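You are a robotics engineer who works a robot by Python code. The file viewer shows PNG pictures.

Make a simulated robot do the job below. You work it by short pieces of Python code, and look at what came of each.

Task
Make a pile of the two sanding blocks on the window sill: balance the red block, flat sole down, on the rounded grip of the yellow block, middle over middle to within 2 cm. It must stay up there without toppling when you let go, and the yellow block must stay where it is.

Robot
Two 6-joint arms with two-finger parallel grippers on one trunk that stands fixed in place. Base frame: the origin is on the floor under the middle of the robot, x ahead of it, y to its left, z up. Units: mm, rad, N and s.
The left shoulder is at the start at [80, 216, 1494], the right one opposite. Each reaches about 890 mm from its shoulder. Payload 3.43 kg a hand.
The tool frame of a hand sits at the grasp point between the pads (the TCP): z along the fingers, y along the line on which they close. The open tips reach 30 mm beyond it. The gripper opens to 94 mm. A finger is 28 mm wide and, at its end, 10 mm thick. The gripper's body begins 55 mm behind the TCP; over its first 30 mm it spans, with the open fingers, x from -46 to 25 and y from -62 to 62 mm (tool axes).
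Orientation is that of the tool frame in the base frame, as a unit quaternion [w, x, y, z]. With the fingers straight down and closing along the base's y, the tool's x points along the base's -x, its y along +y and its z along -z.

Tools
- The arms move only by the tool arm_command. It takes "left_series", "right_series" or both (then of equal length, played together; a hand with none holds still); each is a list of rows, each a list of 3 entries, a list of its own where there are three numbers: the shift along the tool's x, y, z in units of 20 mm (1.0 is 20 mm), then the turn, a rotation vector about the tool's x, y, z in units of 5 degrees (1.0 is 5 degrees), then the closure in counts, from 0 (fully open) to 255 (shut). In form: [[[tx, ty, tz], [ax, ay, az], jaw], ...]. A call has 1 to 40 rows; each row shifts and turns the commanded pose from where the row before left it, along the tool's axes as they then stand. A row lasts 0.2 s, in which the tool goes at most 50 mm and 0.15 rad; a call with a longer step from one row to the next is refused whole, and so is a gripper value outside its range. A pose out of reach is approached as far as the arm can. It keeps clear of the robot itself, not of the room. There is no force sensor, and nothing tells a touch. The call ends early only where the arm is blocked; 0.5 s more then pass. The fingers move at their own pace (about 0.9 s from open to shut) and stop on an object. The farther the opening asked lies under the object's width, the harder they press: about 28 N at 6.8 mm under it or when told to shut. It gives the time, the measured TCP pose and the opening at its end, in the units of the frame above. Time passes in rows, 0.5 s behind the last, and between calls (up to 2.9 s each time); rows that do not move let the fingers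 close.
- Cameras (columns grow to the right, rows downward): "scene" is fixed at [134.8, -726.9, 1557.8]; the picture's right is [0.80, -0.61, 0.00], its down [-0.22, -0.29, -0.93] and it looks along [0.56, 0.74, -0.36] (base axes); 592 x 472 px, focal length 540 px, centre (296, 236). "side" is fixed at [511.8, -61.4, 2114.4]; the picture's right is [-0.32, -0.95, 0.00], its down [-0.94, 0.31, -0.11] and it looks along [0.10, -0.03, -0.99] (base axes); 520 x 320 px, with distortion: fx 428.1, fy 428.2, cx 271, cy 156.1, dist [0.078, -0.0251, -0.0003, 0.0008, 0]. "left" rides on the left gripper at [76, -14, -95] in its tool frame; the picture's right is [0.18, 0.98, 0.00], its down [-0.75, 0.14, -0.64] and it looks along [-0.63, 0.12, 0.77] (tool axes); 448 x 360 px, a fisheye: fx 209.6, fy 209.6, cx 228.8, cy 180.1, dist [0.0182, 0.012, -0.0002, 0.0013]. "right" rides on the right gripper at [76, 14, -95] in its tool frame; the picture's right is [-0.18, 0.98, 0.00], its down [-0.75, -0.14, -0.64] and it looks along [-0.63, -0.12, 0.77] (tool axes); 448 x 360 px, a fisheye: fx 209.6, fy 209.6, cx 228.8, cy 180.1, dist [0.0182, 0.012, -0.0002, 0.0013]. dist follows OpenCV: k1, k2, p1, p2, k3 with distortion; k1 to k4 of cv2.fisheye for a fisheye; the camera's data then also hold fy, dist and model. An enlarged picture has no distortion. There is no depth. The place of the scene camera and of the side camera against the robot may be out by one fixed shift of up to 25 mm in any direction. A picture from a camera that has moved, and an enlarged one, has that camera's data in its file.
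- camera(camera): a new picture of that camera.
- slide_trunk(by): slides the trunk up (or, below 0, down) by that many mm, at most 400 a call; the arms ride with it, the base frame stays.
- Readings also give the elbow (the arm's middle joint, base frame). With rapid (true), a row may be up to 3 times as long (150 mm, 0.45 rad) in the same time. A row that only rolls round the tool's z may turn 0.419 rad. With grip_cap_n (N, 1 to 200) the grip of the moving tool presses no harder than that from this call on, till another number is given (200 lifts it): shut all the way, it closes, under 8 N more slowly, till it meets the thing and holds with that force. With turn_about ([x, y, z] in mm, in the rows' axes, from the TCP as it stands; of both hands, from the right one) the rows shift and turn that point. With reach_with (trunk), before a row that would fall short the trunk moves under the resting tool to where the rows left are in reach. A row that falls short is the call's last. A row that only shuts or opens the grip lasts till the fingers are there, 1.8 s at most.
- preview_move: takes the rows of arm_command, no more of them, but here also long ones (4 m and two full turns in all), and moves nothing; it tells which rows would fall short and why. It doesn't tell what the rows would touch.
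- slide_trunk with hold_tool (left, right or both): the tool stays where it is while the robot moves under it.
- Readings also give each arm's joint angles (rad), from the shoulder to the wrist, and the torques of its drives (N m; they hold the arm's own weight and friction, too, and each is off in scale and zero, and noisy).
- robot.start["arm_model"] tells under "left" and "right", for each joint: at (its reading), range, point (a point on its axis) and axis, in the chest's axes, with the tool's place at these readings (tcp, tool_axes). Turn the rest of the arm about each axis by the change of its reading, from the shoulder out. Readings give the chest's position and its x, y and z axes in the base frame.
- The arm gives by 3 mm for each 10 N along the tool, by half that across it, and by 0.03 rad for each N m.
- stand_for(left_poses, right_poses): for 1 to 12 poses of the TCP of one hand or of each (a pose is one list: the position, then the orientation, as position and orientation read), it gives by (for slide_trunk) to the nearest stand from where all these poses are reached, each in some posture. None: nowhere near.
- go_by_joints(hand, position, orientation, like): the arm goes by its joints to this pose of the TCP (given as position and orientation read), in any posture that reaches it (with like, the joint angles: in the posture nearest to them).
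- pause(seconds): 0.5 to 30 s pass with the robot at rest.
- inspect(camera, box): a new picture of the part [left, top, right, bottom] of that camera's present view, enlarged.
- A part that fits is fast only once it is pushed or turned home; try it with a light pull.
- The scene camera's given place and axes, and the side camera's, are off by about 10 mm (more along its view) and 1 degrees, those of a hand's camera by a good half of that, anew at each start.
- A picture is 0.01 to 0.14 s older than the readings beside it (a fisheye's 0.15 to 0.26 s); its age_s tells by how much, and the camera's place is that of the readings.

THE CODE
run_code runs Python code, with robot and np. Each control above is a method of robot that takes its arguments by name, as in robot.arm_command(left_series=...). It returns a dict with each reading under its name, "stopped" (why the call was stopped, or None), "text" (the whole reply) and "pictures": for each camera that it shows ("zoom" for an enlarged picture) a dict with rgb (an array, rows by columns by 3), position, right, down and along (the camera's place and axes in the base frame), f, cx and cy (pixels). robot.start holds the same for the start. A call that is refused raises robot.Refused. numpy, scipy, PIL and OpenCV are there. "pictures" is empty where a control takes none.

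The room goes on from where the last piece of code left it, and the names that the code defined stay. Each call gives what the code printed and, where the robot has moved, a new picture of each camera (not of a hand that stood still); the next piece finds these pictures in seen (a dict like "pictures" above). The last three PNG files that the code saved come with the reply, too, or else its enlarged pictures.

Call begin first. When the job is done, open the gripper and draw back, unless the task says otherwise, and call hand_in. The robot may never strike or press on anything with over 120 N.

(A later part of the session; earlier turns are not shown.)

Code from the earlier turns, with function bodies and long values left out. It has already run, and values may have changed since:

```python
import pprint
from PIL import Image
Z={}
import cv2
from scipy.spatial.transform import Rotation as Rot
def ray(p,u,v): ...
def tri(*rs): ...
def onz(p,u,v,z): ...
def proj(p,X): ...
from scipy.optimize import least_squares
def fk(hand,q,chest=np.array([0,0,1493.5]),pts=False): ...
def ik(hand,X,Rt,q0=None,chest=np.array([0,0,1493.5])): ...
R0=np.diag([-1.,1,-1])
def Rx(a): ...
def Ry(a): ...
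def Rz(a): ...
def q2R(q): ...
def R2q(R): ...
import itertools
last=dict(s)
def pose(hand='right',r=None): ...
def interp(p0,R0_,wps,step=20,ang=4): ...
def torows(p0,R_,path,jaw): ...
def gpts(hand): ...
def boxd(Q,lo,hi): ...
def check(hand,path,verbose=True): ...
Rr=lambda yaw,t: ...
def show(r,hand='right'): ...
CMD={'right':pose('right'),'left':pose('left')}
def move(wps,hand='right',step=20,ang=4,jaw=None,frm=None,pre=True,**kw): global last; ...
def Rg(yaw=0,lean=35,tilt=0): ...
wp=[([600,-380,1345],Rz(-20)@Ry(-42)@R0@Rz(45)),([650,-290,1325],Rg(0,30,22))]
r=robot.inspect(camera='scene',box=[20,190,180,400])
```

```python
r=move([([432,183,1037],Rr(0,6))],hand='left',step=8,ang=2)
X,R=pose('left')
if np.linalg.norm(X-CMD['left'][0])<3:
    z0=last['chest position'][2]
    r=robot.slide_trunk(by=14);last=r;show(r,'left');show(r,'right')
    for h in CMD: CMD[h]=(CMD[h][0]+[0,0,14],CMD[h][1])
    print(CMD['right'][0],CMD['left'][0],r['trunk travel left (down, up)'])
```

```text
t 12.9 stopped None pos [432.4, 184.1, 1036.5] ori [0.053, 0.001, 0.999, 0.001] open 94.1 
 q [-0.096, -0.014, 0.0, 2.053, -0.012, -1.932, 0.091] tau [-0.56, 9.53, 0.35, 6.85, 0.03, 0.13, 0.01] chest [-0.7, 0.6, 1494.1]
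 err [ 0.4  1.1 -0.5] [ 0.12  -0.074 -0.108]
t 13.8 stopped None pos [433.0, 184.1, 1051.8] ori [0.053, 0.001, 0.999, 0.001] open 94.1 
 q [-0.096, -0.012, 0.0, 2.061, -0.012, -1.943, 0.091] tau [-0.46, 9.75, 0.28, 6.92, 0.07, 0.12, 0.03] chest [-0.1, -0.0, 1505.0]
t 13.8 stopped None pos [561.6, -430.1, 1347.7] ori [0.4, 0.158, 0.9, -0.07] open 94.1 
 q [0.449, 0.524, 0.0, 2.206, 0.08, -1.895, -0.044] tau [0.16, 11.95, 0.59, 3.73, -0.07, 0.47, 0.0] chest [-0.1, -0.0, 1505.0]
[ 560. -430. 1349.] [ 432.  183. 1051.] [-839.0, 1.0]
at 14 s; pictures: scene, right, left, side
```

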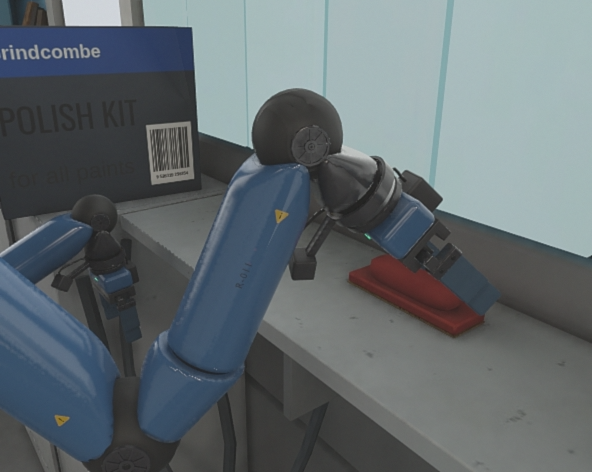

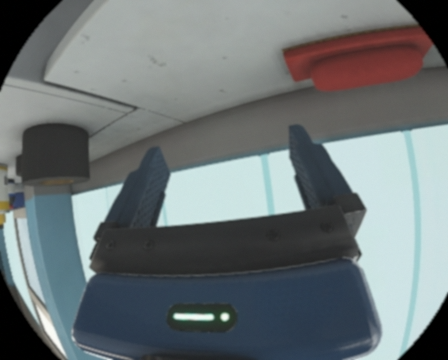

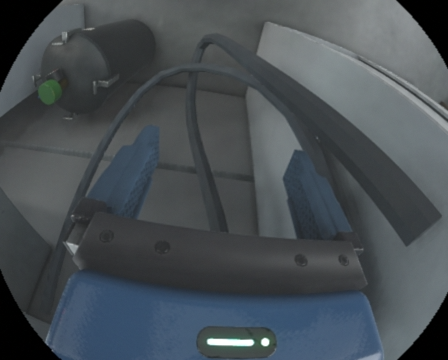

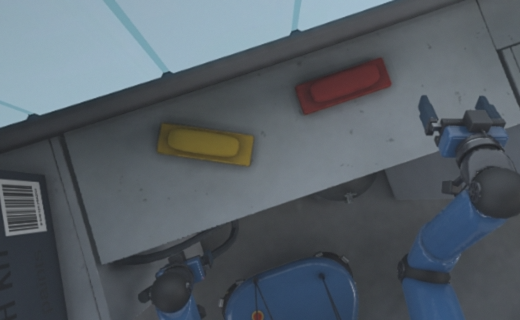

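```python
wp=[([600,-380,1335],Rz(-5)@Ry(-48)@R0@Rz(50)),([650,-320,1315],Rg(0,35,34))]
check('right',interp(*CMD['right'],wp,step=30,ang=8))
```

```text
[ 567. -422. 1347.] [ 0.44  0.53  0.    2.19  0.1  -1.9   0.09] 0.112 sill/win/cab/arm [115. 165. 175. 143.] elb [ 274. -307. 1211.]
[ 573. -413. 1344.] [ 0.43  0.53 -0.    2.17  0.13 -1.89  0.22] 0.115 sill/win/cab/arm [107. 156. 181. 140.] elb [ 276. -305. 1212.]
[ 580. -405. 1342.] [ 0.42  0.54 -0.    2.16  0.15 -1.88  0.35] 0.124 sill/win/cab/arm [ 99. 148. 186. 138.] elb [ 278. -303. 1212.]
[ 587. -397. 1340.] [ 0.41  0.53  0.    2.14  0.18 -1.87  0.47] 0.139 sill/win/cab/arm [ 92. 139. 191. 136.] elb [ 278. -301. 1212.]
[ 593. -388. 1337.] [ 0.4   0.53 -0.    2.13  0.2  -1.85  0.6 ] 0.159 sill/win/cab/arm [ 85. 131. 197. 134.] elb [ 279. -299. 1212.]
[ 600. -380. 1335.] [ 0.39  0.53  0.    2.12  0.23 -1.82  0.73] 0.184 sill/win/cab/arm [ 79. 124. 206. 132.] elb [ 278. -297. 1211.]
[ 606. -372. 1332.] [ 0.39  0.57 -0.    2.06  0.3  -1.87  0.82] 0.132 sill/win/cab/arm [ 75. 116. 215. 127.] elb [ 288. -302. 1219.]
[ 612. -365. 1330.] [ 0.4   0.6   0.    2.    0.37 -1.91  0.92] 0.094 sill/win/cab/arm [ 72. 109. 225. 123.] elb [ 296. -307. 1227.]
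[ 619. -358. 1328.] [ 0.41  0.63  0.    1.94  0.45 -1.94  1.01] 0.068 sill/win/cab/arm [ 70. 102. 225. 119.] elb [ 304. -312. 1235.]
[ 625. -350. 1325.] [ 0.41  0.66 -0.    1.88  0.53 -1.95  1.11] 0.053 sill/win/cab/arm [ 68.  95. 227. 116.] elb [ 310. -317. 1241.]
[ 631. -342. 1322.] [ 0.42  0.68 -0.    1.81  0.61 -1.96  1.2 ] 0.049 sill/win/cab/arm [ 65.  87. 230. 113.] elb [ 315. -321. 1247.]
[ 638. -335. 1320.] [ 0.43  0.7   0.    1.74  0.7  -1.95  1.28] 0.053 sill/win/cab/arm [ 62.  81. 233. 110.] elb [ 319. -324. 1253.]
[ 644. -328. 1318.] [ 0.43  0.72 -0.    1.67  0.78 -1.94  1.36] 0.066 sill/win/cab/arm [ 60.  74. 236. 107.] elb [ 322. -327. 1257.]
[ 650. -320. 1315.] [ 0.44  0.74  0.    1.6   0.86 -1.92  1.43] 0.085 sill/win/cab/arm [ 59.  67. 234. 104.] elb [ 325. -330. 1261.]
at 14 s; pictures: none, as the robot has not moved
```

```python
wp=[([600,-380,1340],Rz(-5)@Ry(-48)@R0@Rz(50)),([650,-320,1325],Rg(0,35,36))]
r=move(wp,step=15,ang=4)
robot.pause(seconds=0.5)
V={}
def snap(name,box=None,cam='right'):
    r=robot.camera(camera=cam) if box is None else robot.inspect(camera=cam,box=box)
    p=dict(r['pictures'][cam if box is None else 'zoom'])
    p['tcp']=pose('right',r) if 'right_position' in r else pose()
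    V[name]=p
    im=Image.fromarray(p['rgb'])
    im.save(name+'.png')
    return p
p=snap('r1');print({k:v for k,v in p.items() if k!='rgb'})
```

```text
t 19.6 stopped None pos [650.1, -320.7, 1325.3] ori [0.005, 0.574, 0.708, 0.411] open 94.1 
 q [0.44, 0.742, 0.0, 1.616, 0.878, -1.916, 1.426] tau [-0.31, 14.44, 0.82, 4.82, 0.43, 0.3, -0.02] chest [-0.1, -0.0, 1505.0]
 err [ 0.1 -0.7  0.3] [ 0.064 -0.008  0.251]
{'position': array([ 591.6, -312.7, 1430.8]), 'right': array([ 0.858, -0.146,  0.492]), 'down': array([-0.164, -0.986, -0.006]), 'along': array([ 0.486, -0.076, -0.871]), 'f': 209.6, 'cx': 228.8, 'cy': 180.1, 'fy': 209.6, 'dist': array([ 0.018,  0.012, -0.   ,  0.001]), 'model': 'fisheye', 'age_s': 0.181, 'tcp': (array([ 650.1, -320.7, 1325.3]), array([[-0.341,  0.809,  0.479],
       [ 0.817,  0.003,  0.576],
       [ 0.465,  0.588, -0.662]]))}
at 20 s; pictures: scene, right, side, r1.png
```

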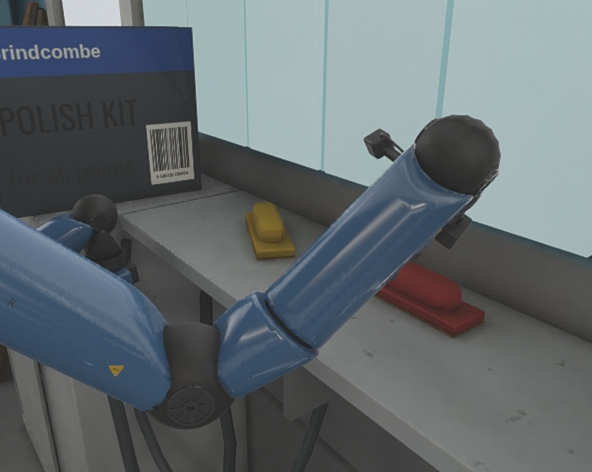

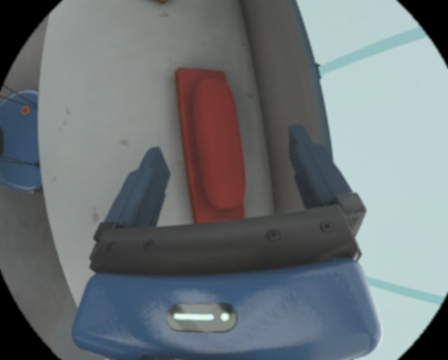

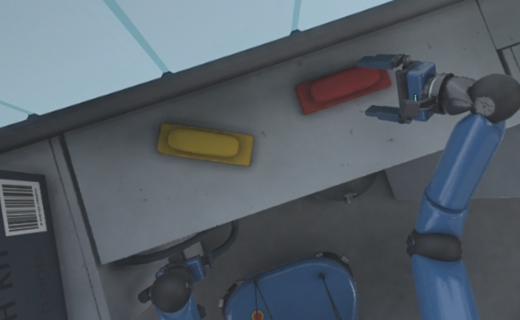

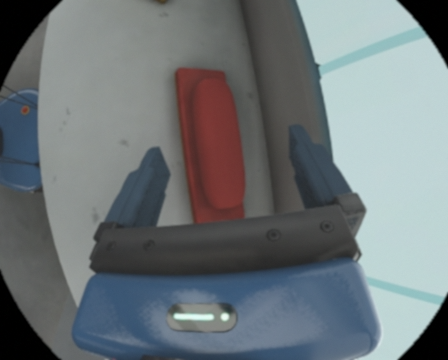

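```python
p=snap('r1z',[130,55,300,235]);print(p['rgb'].shape,p['f'],p['cx'],p['cy'])
wp=[([650,-200,1325],Rg(0,42,25)),([610,-90,1320],Rg(-27,45,10))]
check('right',interp(*CMD['right'],wp,step=30,ang=8))
```

```text
(448, 448, 3) 439.6 262.9 321.0
[ 650. -290. 1325.] [ 0.39  0.73 -0.    1.63  0.88 -1.93  1.5 ] 0.076 sill/win/cab/arm [ 70.  67. 261. 103.] elb [ 330. -318. 1261.]
[ 650. -260. 1325.] [ 0.34  0.73  0.    1.64  0.88 -1.94  1.57] 0.063 sill/win/cab/arm [ 72.  67. 286.  99.] elb [ 335. -305. 1261.]
[ 650. -230. 1325.] [ 0.29  0.74 -0.    1.63  0.89 -1.95  1.64] 0.054 sill/win/cab/arm [ 74.  67. 311.  96.] elb [ 339. -292. 1261.]
[ 650. -200. 1325.] [ 0.24  0.74  0.    1.63  0.9  -1.96  1.7 ] 0.051 sill/win/cab/arm [ 76.  67. 336.  94.] elb [ 344. -279. 1262.]
[ 640. -172. 1324.] [ 0.18  0.69 -0.    1.73  0.85 -1.94  1.88] 0.071 sill/win/cab/arm [ 78.  77. 370.  92.] elb [ 334. -263. 1249.]
[ 630. -145. 1322.] [ 0.12  0.65 -0.    1.81  0.79 -1.92  2.06] 0.089 sill/win/cab/arm [ 80.  88. 396.  93.] elb [ 326. -246. 1238.]
[ 620. -118. 1321.] [ 0.06  0.61 -0.    1.89  0.72 -1.91  2.23] 0.102 sill/win/cab/arm [ 82.  97. 415.  96.] elb [ 318. -229. 1230.]
[ 610.  -90. 1320.] [-0.02  0.58 -0.    1.95  0.64 -1.9   2.4 ] 0.111 sill/win/cab/arm [ 84. 106. 436. 100.] elb [ 310. -212. 1223.]
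at 20 s; pictures: r1z.png
```

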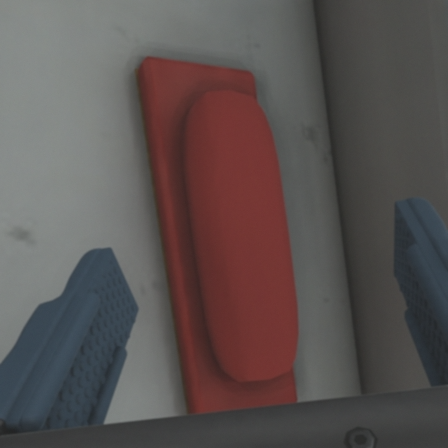

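```python
r=move([([650,-200,1325],Rg(0,42,25))],step=15,ang=4)
robot.pause(seconds=0.5)
p=snap('m1')
print(proj(p,[[680,138,1212],[592,-37,1212],[649,-65,1212],[661,-185,1209],[727,-185,1209]]))
```

```text
t 22.3 stopped None pos [651.6, -199.0, 1324.8] ori [-0.105, 0.589, 0.699, 0.391] open 94.1 
 q [0.234, 0.744, 0.0, 1.621, 0.897, -1.955, 1.698] tau [0.7, 14.76, 1.31, 4.17, 0.55, 0.4, -0.05] chest [-0.0, 0.2, 1505.0]
 err [ 1.6  1.  -0.2] [ 0.113 -0.035  0.042]
[[196.249 -14.093]
 [136.678  64.09 ]
 [182.928  80.352]
 [202.812 176.131]
 [255.61  170.246]]
at 23 s; pictures: scene, right, side, m1.png
```

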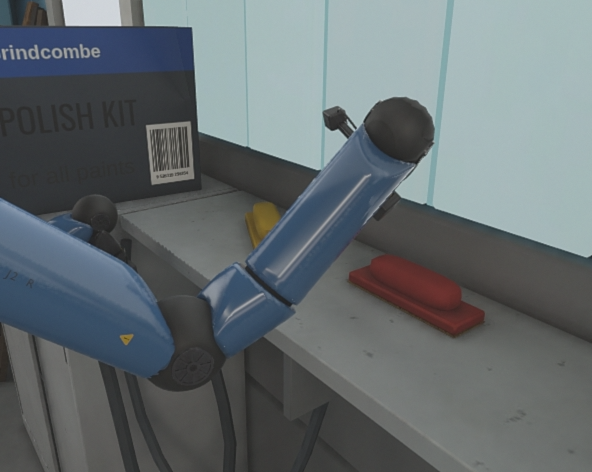

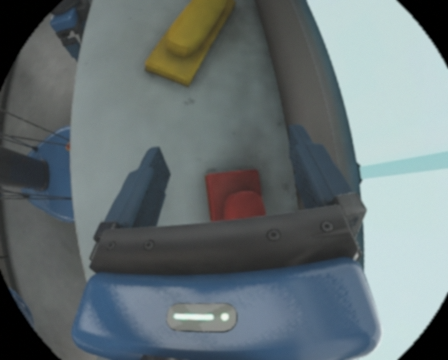

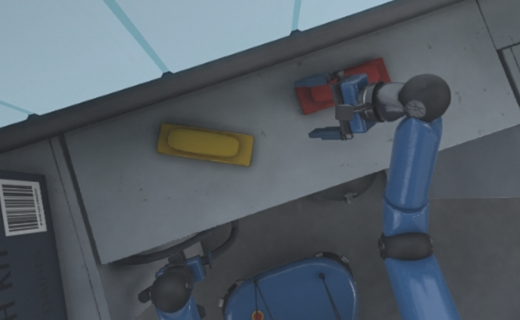

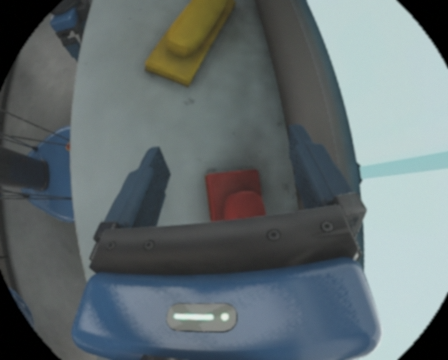

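```python
snap('m1y',[135,0,245,100]);snap('m1r',[195,155,275,235])
r=move([([605,-40,1325],Rg(-27,42,10))],step=15,ang=4)
robot.pause(seconds=0.5)
p=snap('y1');snap('y1z',[140,20,320,220])
```

```text
t 25.7 stopped None pos [605.2, -40.2, 1325.6] ori [-0.116, 0.776, 0.513, 0.349] open 94.1 
 q [-0.147, 0.614, 0.0, 1.948, 0.525, -1.916, 2.468] tau [0.63, 12.88, 1.1, 3.89, 0.26, 0.46, -0.03] chest [-0.1, 0.2, 1505.0]
 err [ 0.2 -0.2  0.6] [ 0.011 -0.286  0.003]
at 26 s; pictures: scene, right, side, m1r.png, y1.png, y1z.png
```

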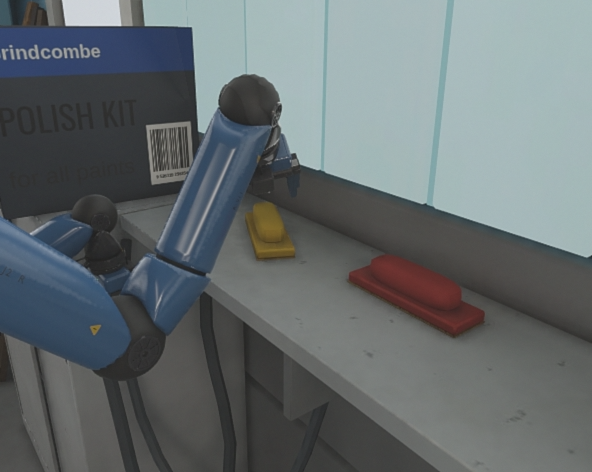

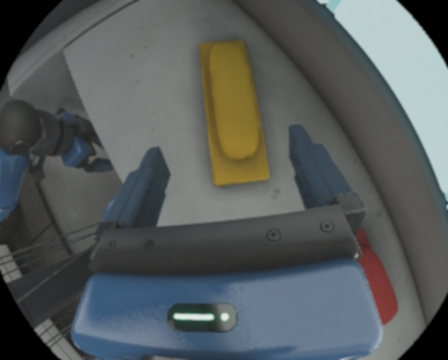

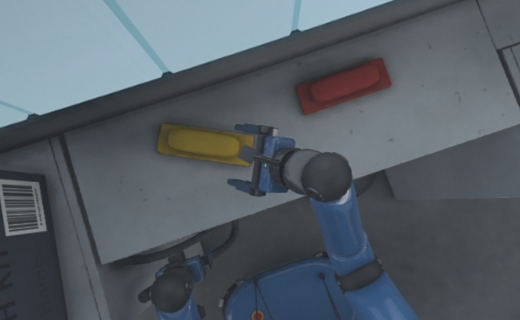

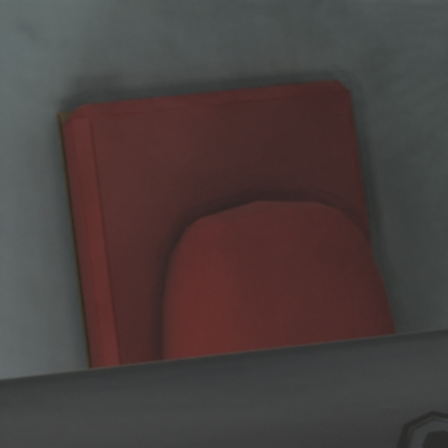

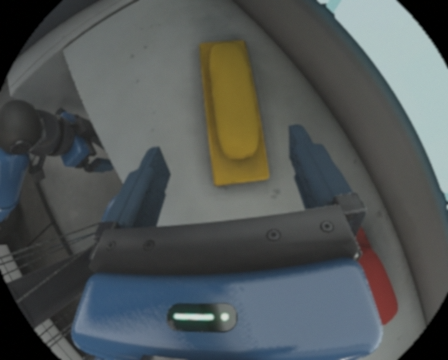

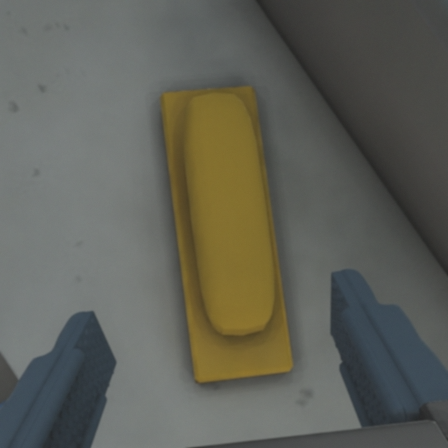

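```python
snap('y1n',[200,120,280,200]);snap('y1f',[185,25,265,105])
r=move([([640,36,1325],Rg(-27,35,0))],step=15,ang=4)
robot.pause(seconds=0.5)
p=snap('y2');snap('y2z',[130,50,310,230])
p=snap('sy2',[225,195,315,265],'scene')
im=Image.fromarray(p['rgb']);a=np.array(im.resize((im.width*2,im.height*2),Image.BICUBIC)).astype(float)
Image.fromarray(np.clip((a-40)*2.2,0,255).astype('uint8')).save('a.png')
```

```text
t 27.8 stopped None pos [641.3, 35.1, 1328.2] ori [-0.159, 0.813, 0.5, 0.254] open 94.1 
 q [-0.279, 0.817, 0.0, 1.597, 0.466, -1.932, 2.597] tau [-0.08, 15.33, 0.95, 4.15, 0.16, 0.24, -0.06] chest [-0.0, 0.4, 1505.0]
 err [ 1.3 -0.9  3.2] [-0.008  0.295  0.265]
at 28 s; pictures: scene, right, side, y2z.png, sy2.png, a.png
```

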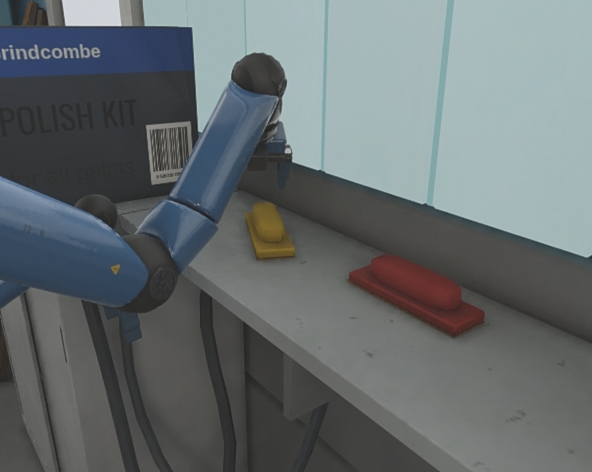

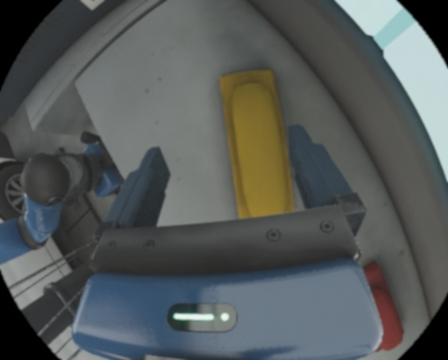

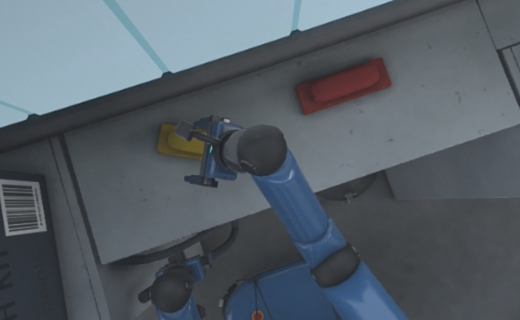

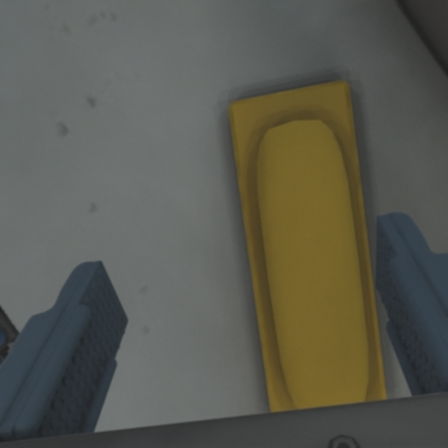

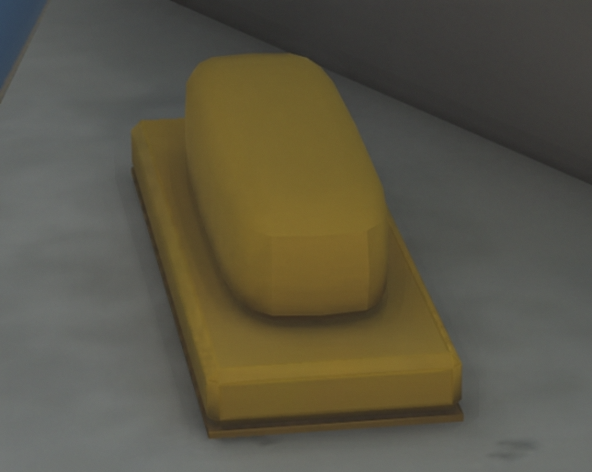

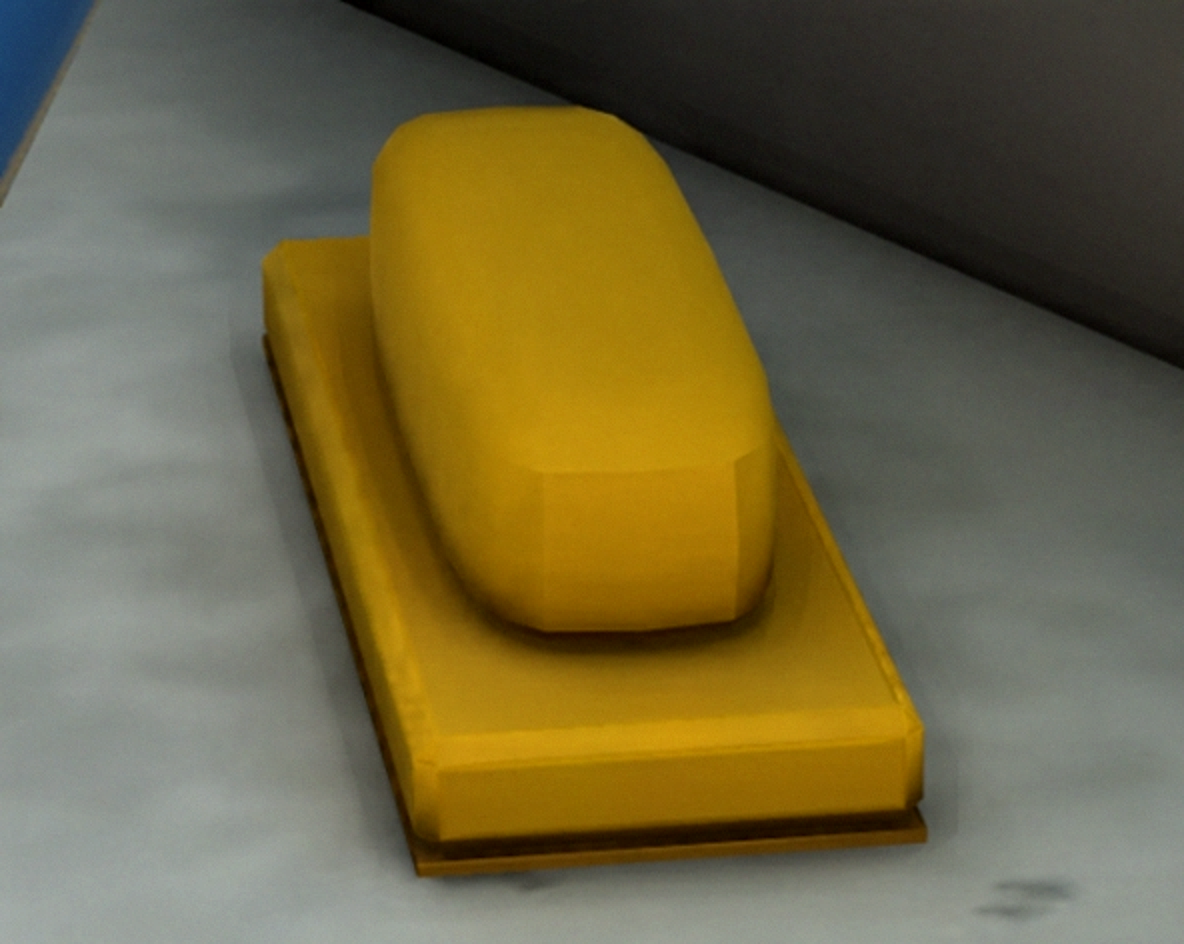

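```python
snap('y2f',[210,55,290,135])
wp=[([640,30,1330],Rz(10)@Ry(-40)@R0@Rz(55)),([650,30,1315],Rr(0,38))]
check('right',interp(*CMD['right'],wp,step=30,ang=10))
```

```text
[ 640.   35. 1326.] [-0.3   0.82 -0.    1.6   0.39 -1.95  2.44] 0.056 sill/win/cab/arm [ 91.  77. 575. 104.] elb [ 356. -128. 1285.]
[ 640.   35. 1326.] [-0.33  0.82  0.    1.61  0.3  -1.97  2.27] 0.038 sill/win/cab/arm [ 85.  77. 590. 107.] elb [ 355. -122. 1286.]
[ 640.   34. 1327.] [-0.35  0.82  0.    1.62  0.22 -1.98  2.11] 0.029 sill/win/cab/arm [ 81.  78. 605. 109.] elb [ 353. -115. 1286.]
[ 640.   33. 1327.] [-0.38  0.82  0.    1.64  0.14 -1.98  1.95] 0.031 sill/win/cab/arm [ 78.  77. 601. 111.] elb [ 349. -109. 1284.]
[ 640.   33. 1328.] [-0.4   0.81 -0.    1.67  0.06 -1.96  1.78] 0.043 sill/win/cab/arm [ 77.  77. 597. 112.] elb [ 344. -104. 1281.]
[ 640.   32. 1328.] [-0.42  0.79 -0.    1.69 -0.02 -1.94  1.62] 0.065 sill/win/cab/arm [ 77.  77. 591. 114.] elb [ 338.  -99. 1276.]
[ 640.   31. 1329.] [-0.44  0.77 -0.    1.72 -0.09 -1.91  1.46] 0.097 sill/win/cab/arm [ 75.  80. 587. 115.] elb [ 331.  -96. 1270.]
[ 640.   31. 1329.] [-0.46  0.74 -0.    1.75 -0.15 -1.87  1.3 ] 0.138 sill/win/cab/arm [ 74.  83. 584. 117.] elb [ 323.  -94. 1263.]
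[ 640.   30. 1330.] [-0.48  0.71 -0.    1.79 -0.2  -1.82  1.14] 0.188 sill/win/cab/arm [ 75.  87. 582. 120.] elb [ 315.  -94. 1255.]
[ 642.   30. 1327.] [-0.48  0.72  0.    1.77 -0.22 -1.82  0.98] 0.183 sill/win/cab/arm [ 76.  89. 584. 119.] elb [ 316.  -92. 1257.]
[ 644.   30. 1324.] [-0.49  0.73  0.    1.74 -0.24 -1.83  0.82] 0.181 sill/win/cab/arm [ 78.  92. 587. 119.] elb [ 317.  -90. 1259.]
[ 646.   30. 1321.] [-0.49  0.73 -0.    1.72 -0.26 -1.83  0.66] 0.182 sill/win/cab/arm [ 80.  96. 592. 119.] elb [ 317.  -88. 1260.]
[ 648.   30. 1318.] [-0.5   0.73 -0.    1.71 -0.28 -1.82  0.49] 0.186 sill/win/cab/arm [ 84. 101. 592. 119.] elb [ 317.  -86. 1261.]
[ 650.   30. 1315.] [-0.5   0.74 -0.    1.69 -0.31 -1.81  0.33] 0.194 sill/win/cab/arm [ 88. 105. 591. 118.] elb [ 317.  -84. 1261.]
at 28 s; pictures: y2f.png
```

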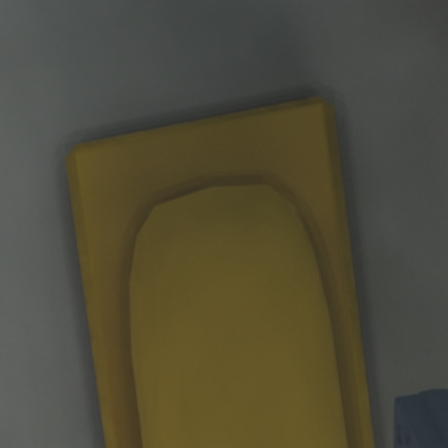

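```python
def autozoom(name,X,cam='right',pad=14):
    p=robot.camera(camera=cam)['pictures'][cam]
    uv=proj(p,X);lo=uv.min(0)-pad;hi=uv.max(0)+pad
    h,w=p['rgb'].shape[:2]
    box=[int(max(0,lo[0])),int(max(0,lo[1])),int(min(w,hi[0])),int(min(h,hi[1]))]
    return snap(name,box,cam)
YC=np.array([[690,138,1195],[600,-40,1195],[657,-68,1195],[747,110,1195],[640,-20,1245],[700,105,1245]],float)
r=move(wp[:1],step=15,ang=6);robot.pause(seconds=0.8)
autozoom('y3z',YC)
r=move(wp[1:],step=15,ang=6);robot.pause(seconds=0.8)
autozoom('y4z',YC)
```

```text
t 31.7 stopped None pos [640.9, 30.1, 1330.8] ori [0.287, 0.36, 0.868, 0.185] open 94.1 
 q [-0.475, 0.717, 0.0, 1.785, -0.194, -1.826, 1.148] tau [-0.16, 13.89, 0.95, 4.77, -0.18, 0.48, 0.04] chest [-0.2, 0.2, 1505.0]
 err [0.9 0.1 0.8] [0.199 0.097 0.025]
t 34.4 stopped None pos [651.3, 30.4, 1316.6] ori [0.324, -0.003, 0.946, 0.0] open 94.1 
 q [-0.503, 0.742, 0.0, 1.688, -0.305, -1.819, 0.328] tau [0.52, 14.71, 0.72, 5.06, -0.35, 0.4, 0.02] chest [-0.0, 0.3, 1505.0]
 err [1.3 0.4 1.6] [-0.112  0.188  0.325]
at 35 s; pictures: scene, right, side, y3z.png, y4z.png
```

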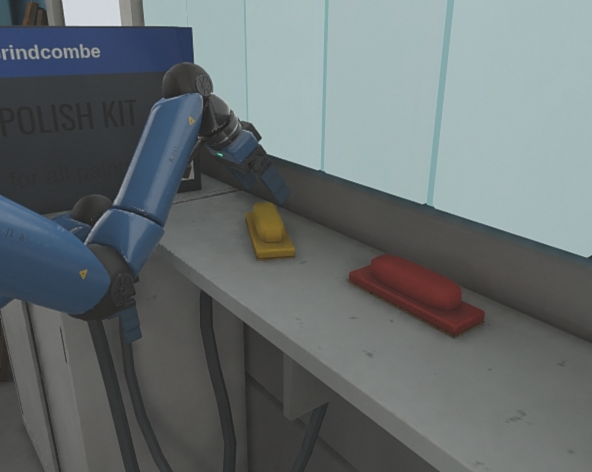

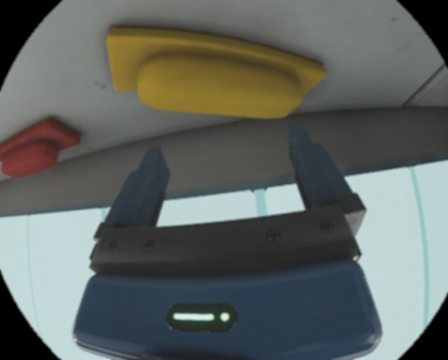

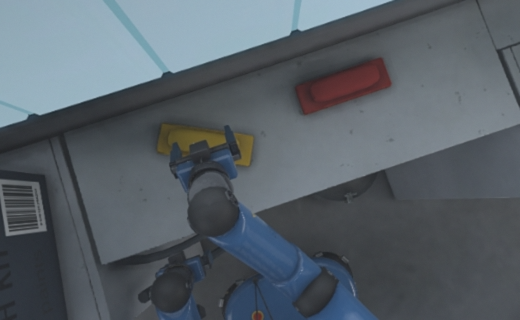

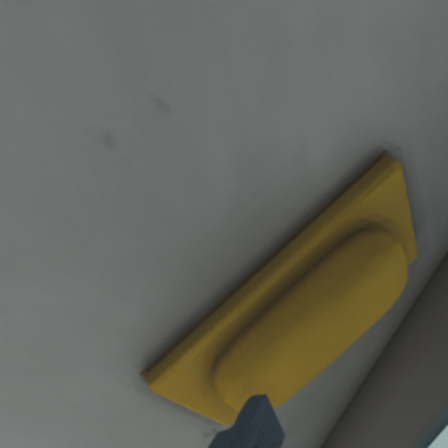

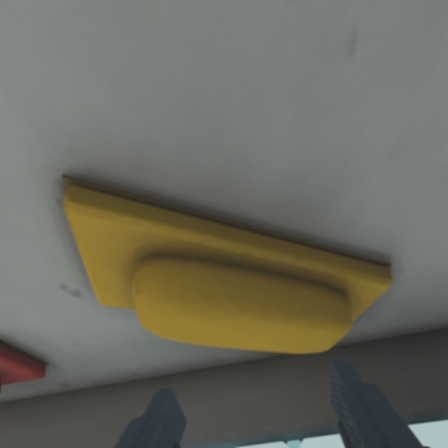

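```python
wp=[([680,-270,1315],Rr(0,38))]
check('right',interp(*CMD['right'],wp,step=60,ang=10))
r=move(wp,step=20,ang=6);robot.pause(seconds=0.8)
RC=np.array([[668,-185,1195],[668,-380,1195],[734,-380,1195],[734,-185,1195],[700,-210,1245],[700,-355,1245]],float)
autozoom('r4z',RC);
```

```text
[ 655.  -20. 1315.] [-0.41  0.7  -0.    1.76 -0.26 -1.83  0.26] 0.173 sill/win/cab/arm [ 88. 100. 541. 111.] elb [ 320. -111. 1252.]
[ 660.  -70. 1315.] [-0.31  0.68  0.    1.82 -0.2  -1.85  0.19] 0.158 sill/win/cab/arm [ 88.  95. 492. 105.] elb [ 323. -137. 1246.]
[ 665. -120. 1315.] [-0.2   0.66  0.    1.85 -0.13 -1.86  0.13] 0.152 sill/win/cab/arm [ 88.  90. 443. 100.] elb [ 326. -164. 1242.]
[ 670. -170. 1315.] [-0.1   0.66  0.    1.86 -0.06 -1.85  0.06] 0.152 sill/win/cab/arm [ 88.  85. 394.  97.] elb [ 329. -191. 1241.]
[ 675. -220. 1315.] [ 0.01  0.66 -0.    1.85  0.01 -1.85 -0.01] 0.16 sill/win/cab/arm [ 88.  80. 345.  96.] elb [ 332. -218. 1242.]
[ 680. -270. 1315.] [ 0.11  0.68 -0.    1.82  0.07 -1.83 -0.07] 0.175 sill/win/cab/arm [ 88.  75. 297.  96.] elb [ 334. -245. 1246.]
t 39.0 stopped None pos [682.6, -270.8, 1313.6] ori [0.324, -0.002, 0.946, 0.002] open 94.1 
 q [0.115, 0.681, 0.0, 1.806, 0.079, -1.829, -0.073] tau [-0.24, 13.95, 1.33, 4.96, -0.11, 0.43, 0.06] chest [-0.1, -0.0, 1505.0]
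 err [ 2.6 -0.8 -1.4] [0.142 0.188 0.291]
at 40 s; pictures: scene, right, side, r4z.png
```

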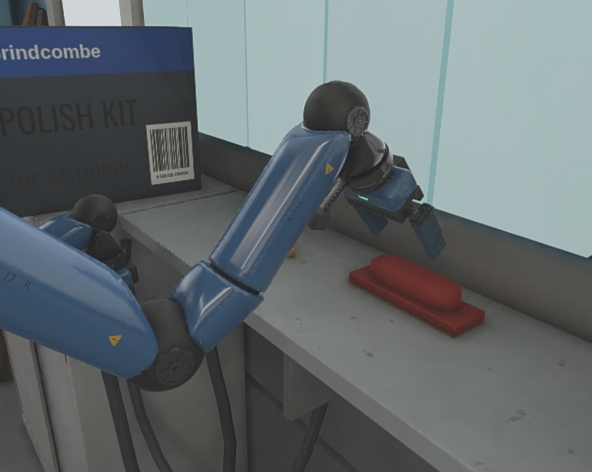

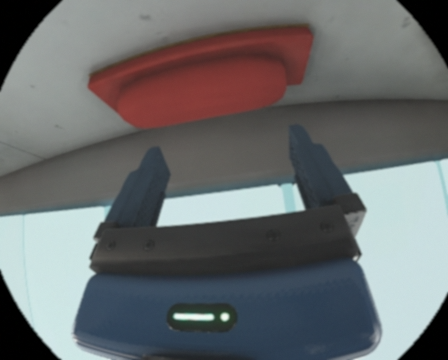

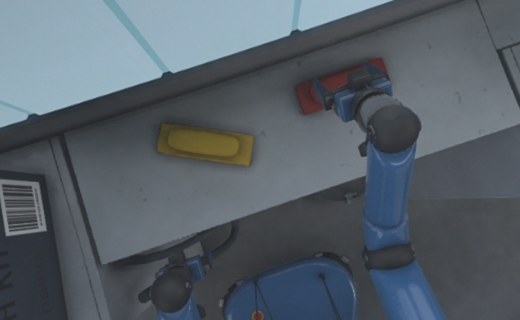

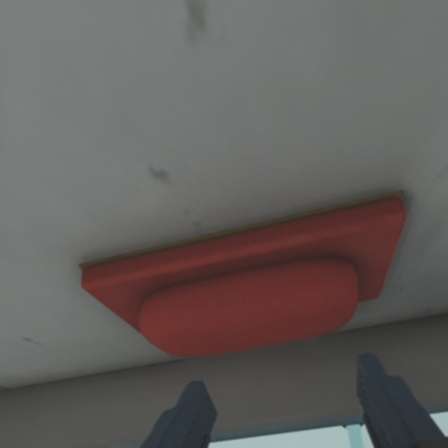

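```python
from scipy import ndimage as ndi
from scipy.spatial import ConvexHull
for k in Z: V[k]=Z[k]
def contour(p,col,n=160):
    a=p['rgb'].astype(float);a=ndi.gaussian_filter(a,(0.7,0.7,0))
    S=a.sum(2)+1e-6
    f=(a[...,0]-a[...,2])/S
    hue=(a[...,1]-a[...,2])/(a[...,0]-a[...,2]+1e-6)
    core=(f>0.2)&((hue>0.5) if col=='y' else (hue<0.3))
    lab,nl=ndi.label(core);sz=ndi.sum(core,lab,range(1,nl+1));core=np.isin(lab,1+np.where(sz>0.1*sz.max())[0])
    m=(f>0.09)&ndi.binary_dilation(core,iterations=14)
    m=ndi.binary_fill_holes(ndi.binary_closing(np.pad(m,8,mode='edge'),iterations=3))[8:-8,8:-8]
    cs,_=cv2.findContours(m.astype('uint8'),cv2.RETR_EXTERNAL,cv2.CHAIN_APPROX_NONE)
    c=max(cs,key=len)[:,0].astype(float)
    ms=ndi.gaussian_filter(m.astype(float),2);gy,gx=np.gradient(ms)
    out=[];h,w=m.shape
    d=a[...,0]-a[...,2]
    for u,v in c[np.linspace(0,len(c)-1,n).astype(int)]:
        if u<6 or v<6 or u>w-7 or v>h-7: continue
        g=-np.array([gx[int(v),int(u)],gy[int(v),int(u)]]);g/=np.linalg.norm(g)+1e-9
        t=np.arange(-3,3.01,.25);pr=ndi.map_coordinates(d,[v+g[1]*t,u+g[0]*t],order=1)
        o=a[int(round(v+g[1]*5)),int(round(u+g[0]*5))]
        if (o[2]-o[0])/o.sum()>0.11: continue
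        dd=np.clip(-np.gradient(pr),0,None)**2
        if dd.sum()<1e-6: continue
        tt=(dd*t).sum()/dd.sum()
        out.append((u+g[0]*tt,v+g[1]*tt))
    return np.array(out)
def sp(x,e):return np.sign(x)*np.abs(x)**e
TH,PH=np.meshgrid(np.linspace(-np.pi/2,np.pi/2,13),np.linspace(0,2*np.pi,24,endpoint=False))
# shape: L,W half sizes; z0,z1 plate; ch; grip a,b,c,zc,e1,e2, paper half extra
def parts(sh):
    L,W,z0,z1,ch,a,b,c,zc,e1,e2,ex=sh
    sg=np.array(list(itertools.product([-1,1],[-1,1])))
    pl=[]
    for dl,dw,z in [(ch,ch,z1),(0,ch,z1-ch),(ch,0,z1-ch),(0,ch,z0),(ch,0,z0)]:
        pl+=[(i*(L-dl),j*(W-dw),z) for i,j in sg]
    pl+=[(i*(L+ex),j*(W+ex),z) for i,j in sg for z in(0,1.2)]
    g=np.stack([a*sp(np.cos(TH),e1)*sp(np.cos(PH),e2),b*sp(np.cos(TH),e1)*sp(np.sin(PH),e2),zc+c*sp(np.sin(TH),e1)],-1).reshape(-1,3)
    return np.array(pl,float),g
def pin(p,X):
    X=X-p['position'];C=np.stack([X@p['right'],X@p['down'],X@p['along']],1)
    return C[:,:2]/C[:,2:]*p['f']+[p['cx'],p['cy']]
def sdist(p,Ps,c):
    D=[]
    for X in Ps:
        E=ConvexHull(pin(p,X)).equations
        D.append((c@E[:,:2].T+E[:,2]).max(1))
    return np.min(D,0)
def corr(p,e):
    A=np.stack([p['right'],p['down'],p['along']],1)
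    A2=A@Rot.from_rotvec(np.radians(e[3:])).as_matrix()
    q=dict(p);q['position']=p['position']+A@e[:3];q['right'],q['down'],q['along']=A2.T
    return q
OBS=[('r1z','r','h'),('m1r','r','h'),('r4z','r','h'),('m1y','y','h'),('y1z','y','h'),('y1n','y','h'),('y1f','y','h'),('y2z','y','h'),('y2f','y','h'),('y3z','y','h'),('y4z','y','h'),('sy2','y','s'),('sr','r','s'),('dy','y','d'),('dr','r','d')]
CT={n:contour(V[n],c) for n,c,_ in OBS}
for n,vmax in [('r1z',392),('m1r',322),('y2z',392)]: CT[n]=CT[n][CT[n][:,1]<vmax]
def place(Ps,x,y,z,yaw): return [P_@Rz(yaw).T+[x,y,z] for P_ in Ps]
def unpack(x): return x[:12],{'y':x[12:15],'r':x[15:18]},x[18],{'h':x[19:25],'s':x[25:31],'d':x[31:37]},x[37:]
x0=np.r_[98,33,5,19,2.5,74,24,19,33,.45,.45,0, 660,36,63, 700,-283,90, 1190, np.zeros(18)]
def res(x,detail=False):
    sh,bp,z,ce,_=unpack(x);Ps=parts(sh);out=[]
    for n,c,cam in OBS:
        p=corr(V[n],ce[cam]);W_=place(Ps,bp[c][0],bp[c][1],z,bp[c][2])
        dist=np.linalg.norm(W_[0].mean(0)-p['position'])
        d=sdist(p,W_,CT[n])*dist/p['f']
        if detail: print(n,len(d),'mean %.2f rms %.2f'%(d.mean(),d.std()))
        out.append(d/0.4*0.5)
    out+= [ce['h']/[4,4,4,.5,.5,.5],ce['s']/[15,15,20,1,1,1],ce['d']/[15,15,20,1,1,1],(sh-x0[:12])/[10,10,2,5,1,10,5,5,5,.2,.2,1]]
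    return np.concatenate(out)
import time;t0=time.time()
f1=least_squares(res,x0,loss='linear',x_scale='jac',max_nfev=15,diff_step=None)
f1=least_squares(res,f1.x,loss='soft_l1',x_scale='jac',max_nfev=25)
print(time.time()-t0);pprint.pprint(unpack(f1.x));res(f1.x,True)
def overlay(p,Ps,c=None):
    im=p['rgb'].copy()
    for X in Ps:
        uv=pin(p,X);cv2.polylines(im,[np.round(uv[ConvexHull(uv).vertices]*16).astype('int32')],True,(0,255,0),1,cv2.LINE_AA,4)
    if c is not None:
        for u,v in c: cv2.circle(im,(int(round(u)),int(round(v))),1,(255,255,255),-1)
    return im
sh,bp,zs,ce,_=unpack(f1.x)
ims=[cv2.resize(overlay(corr(V[n],ce[cam]),place(parts(sh),*bp[c][:2],zs,bp[c][2]),CT[n]),(400,400)) for n,c,cam in OBS]+[np.zeros((400,400,3),'uint8')]
Image.fromarray(np.vstack([np.hstack(ims[i:i+4]) for i in range(0,16,4)])).save('a.png')
```

```text
13.777507066726685
(array([99.479, 32.878,  9.67 , 19.163,  3.701, 72.715, 22.7  , 16.081,
       36.2  ,  0.5  ,  0.45 , -2.02 ]),
 {'r': array([ 700.686, -285.639,   90.092]),
  'y': array([675.02 ,  37.137,  63.155])},
 np.float64(1197.9038489148652),
 {'d': array([13.521, 24.392, -9.552,  1.427, -1.142,  0.257]),
  'h': array([ 5.178,  1.38 , -4.501,  0.622, -0.016, -0.676]),
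  's': array([13.083, -9.833,  7.26 , -0.147,  0.343, -0.498])},
 array([], dtype=float64))
r1z 135 mean -0.01 rms 0.83
m1r 103 mean -3.58 rms 7.94
r4z 160 mean 0.38 rms 0.72
m1y 143 mean -1.32 rms 4.17
y1z 160 mean 0.29 rms 0.52
y1n 121 mean 0.46 rms 0.77
y1f 125 mean 0.21 rms 0.20
y2z 133 mean -0.24 rms 0.14
y2f 122 mean -0.21 rms 0.16
y3z 160 mean -0.72 rms 2.69
y4z 160 mean -0.32 rms 0.99
sy2 159 mean 0.26 rms 0.45
sr 160 mean -0.03 rms 0.37
dy 158 mean -0.69 rms 3.90
dr 154 mean -1.62 rms 4.56
at 40 s; pictures: a.png
```

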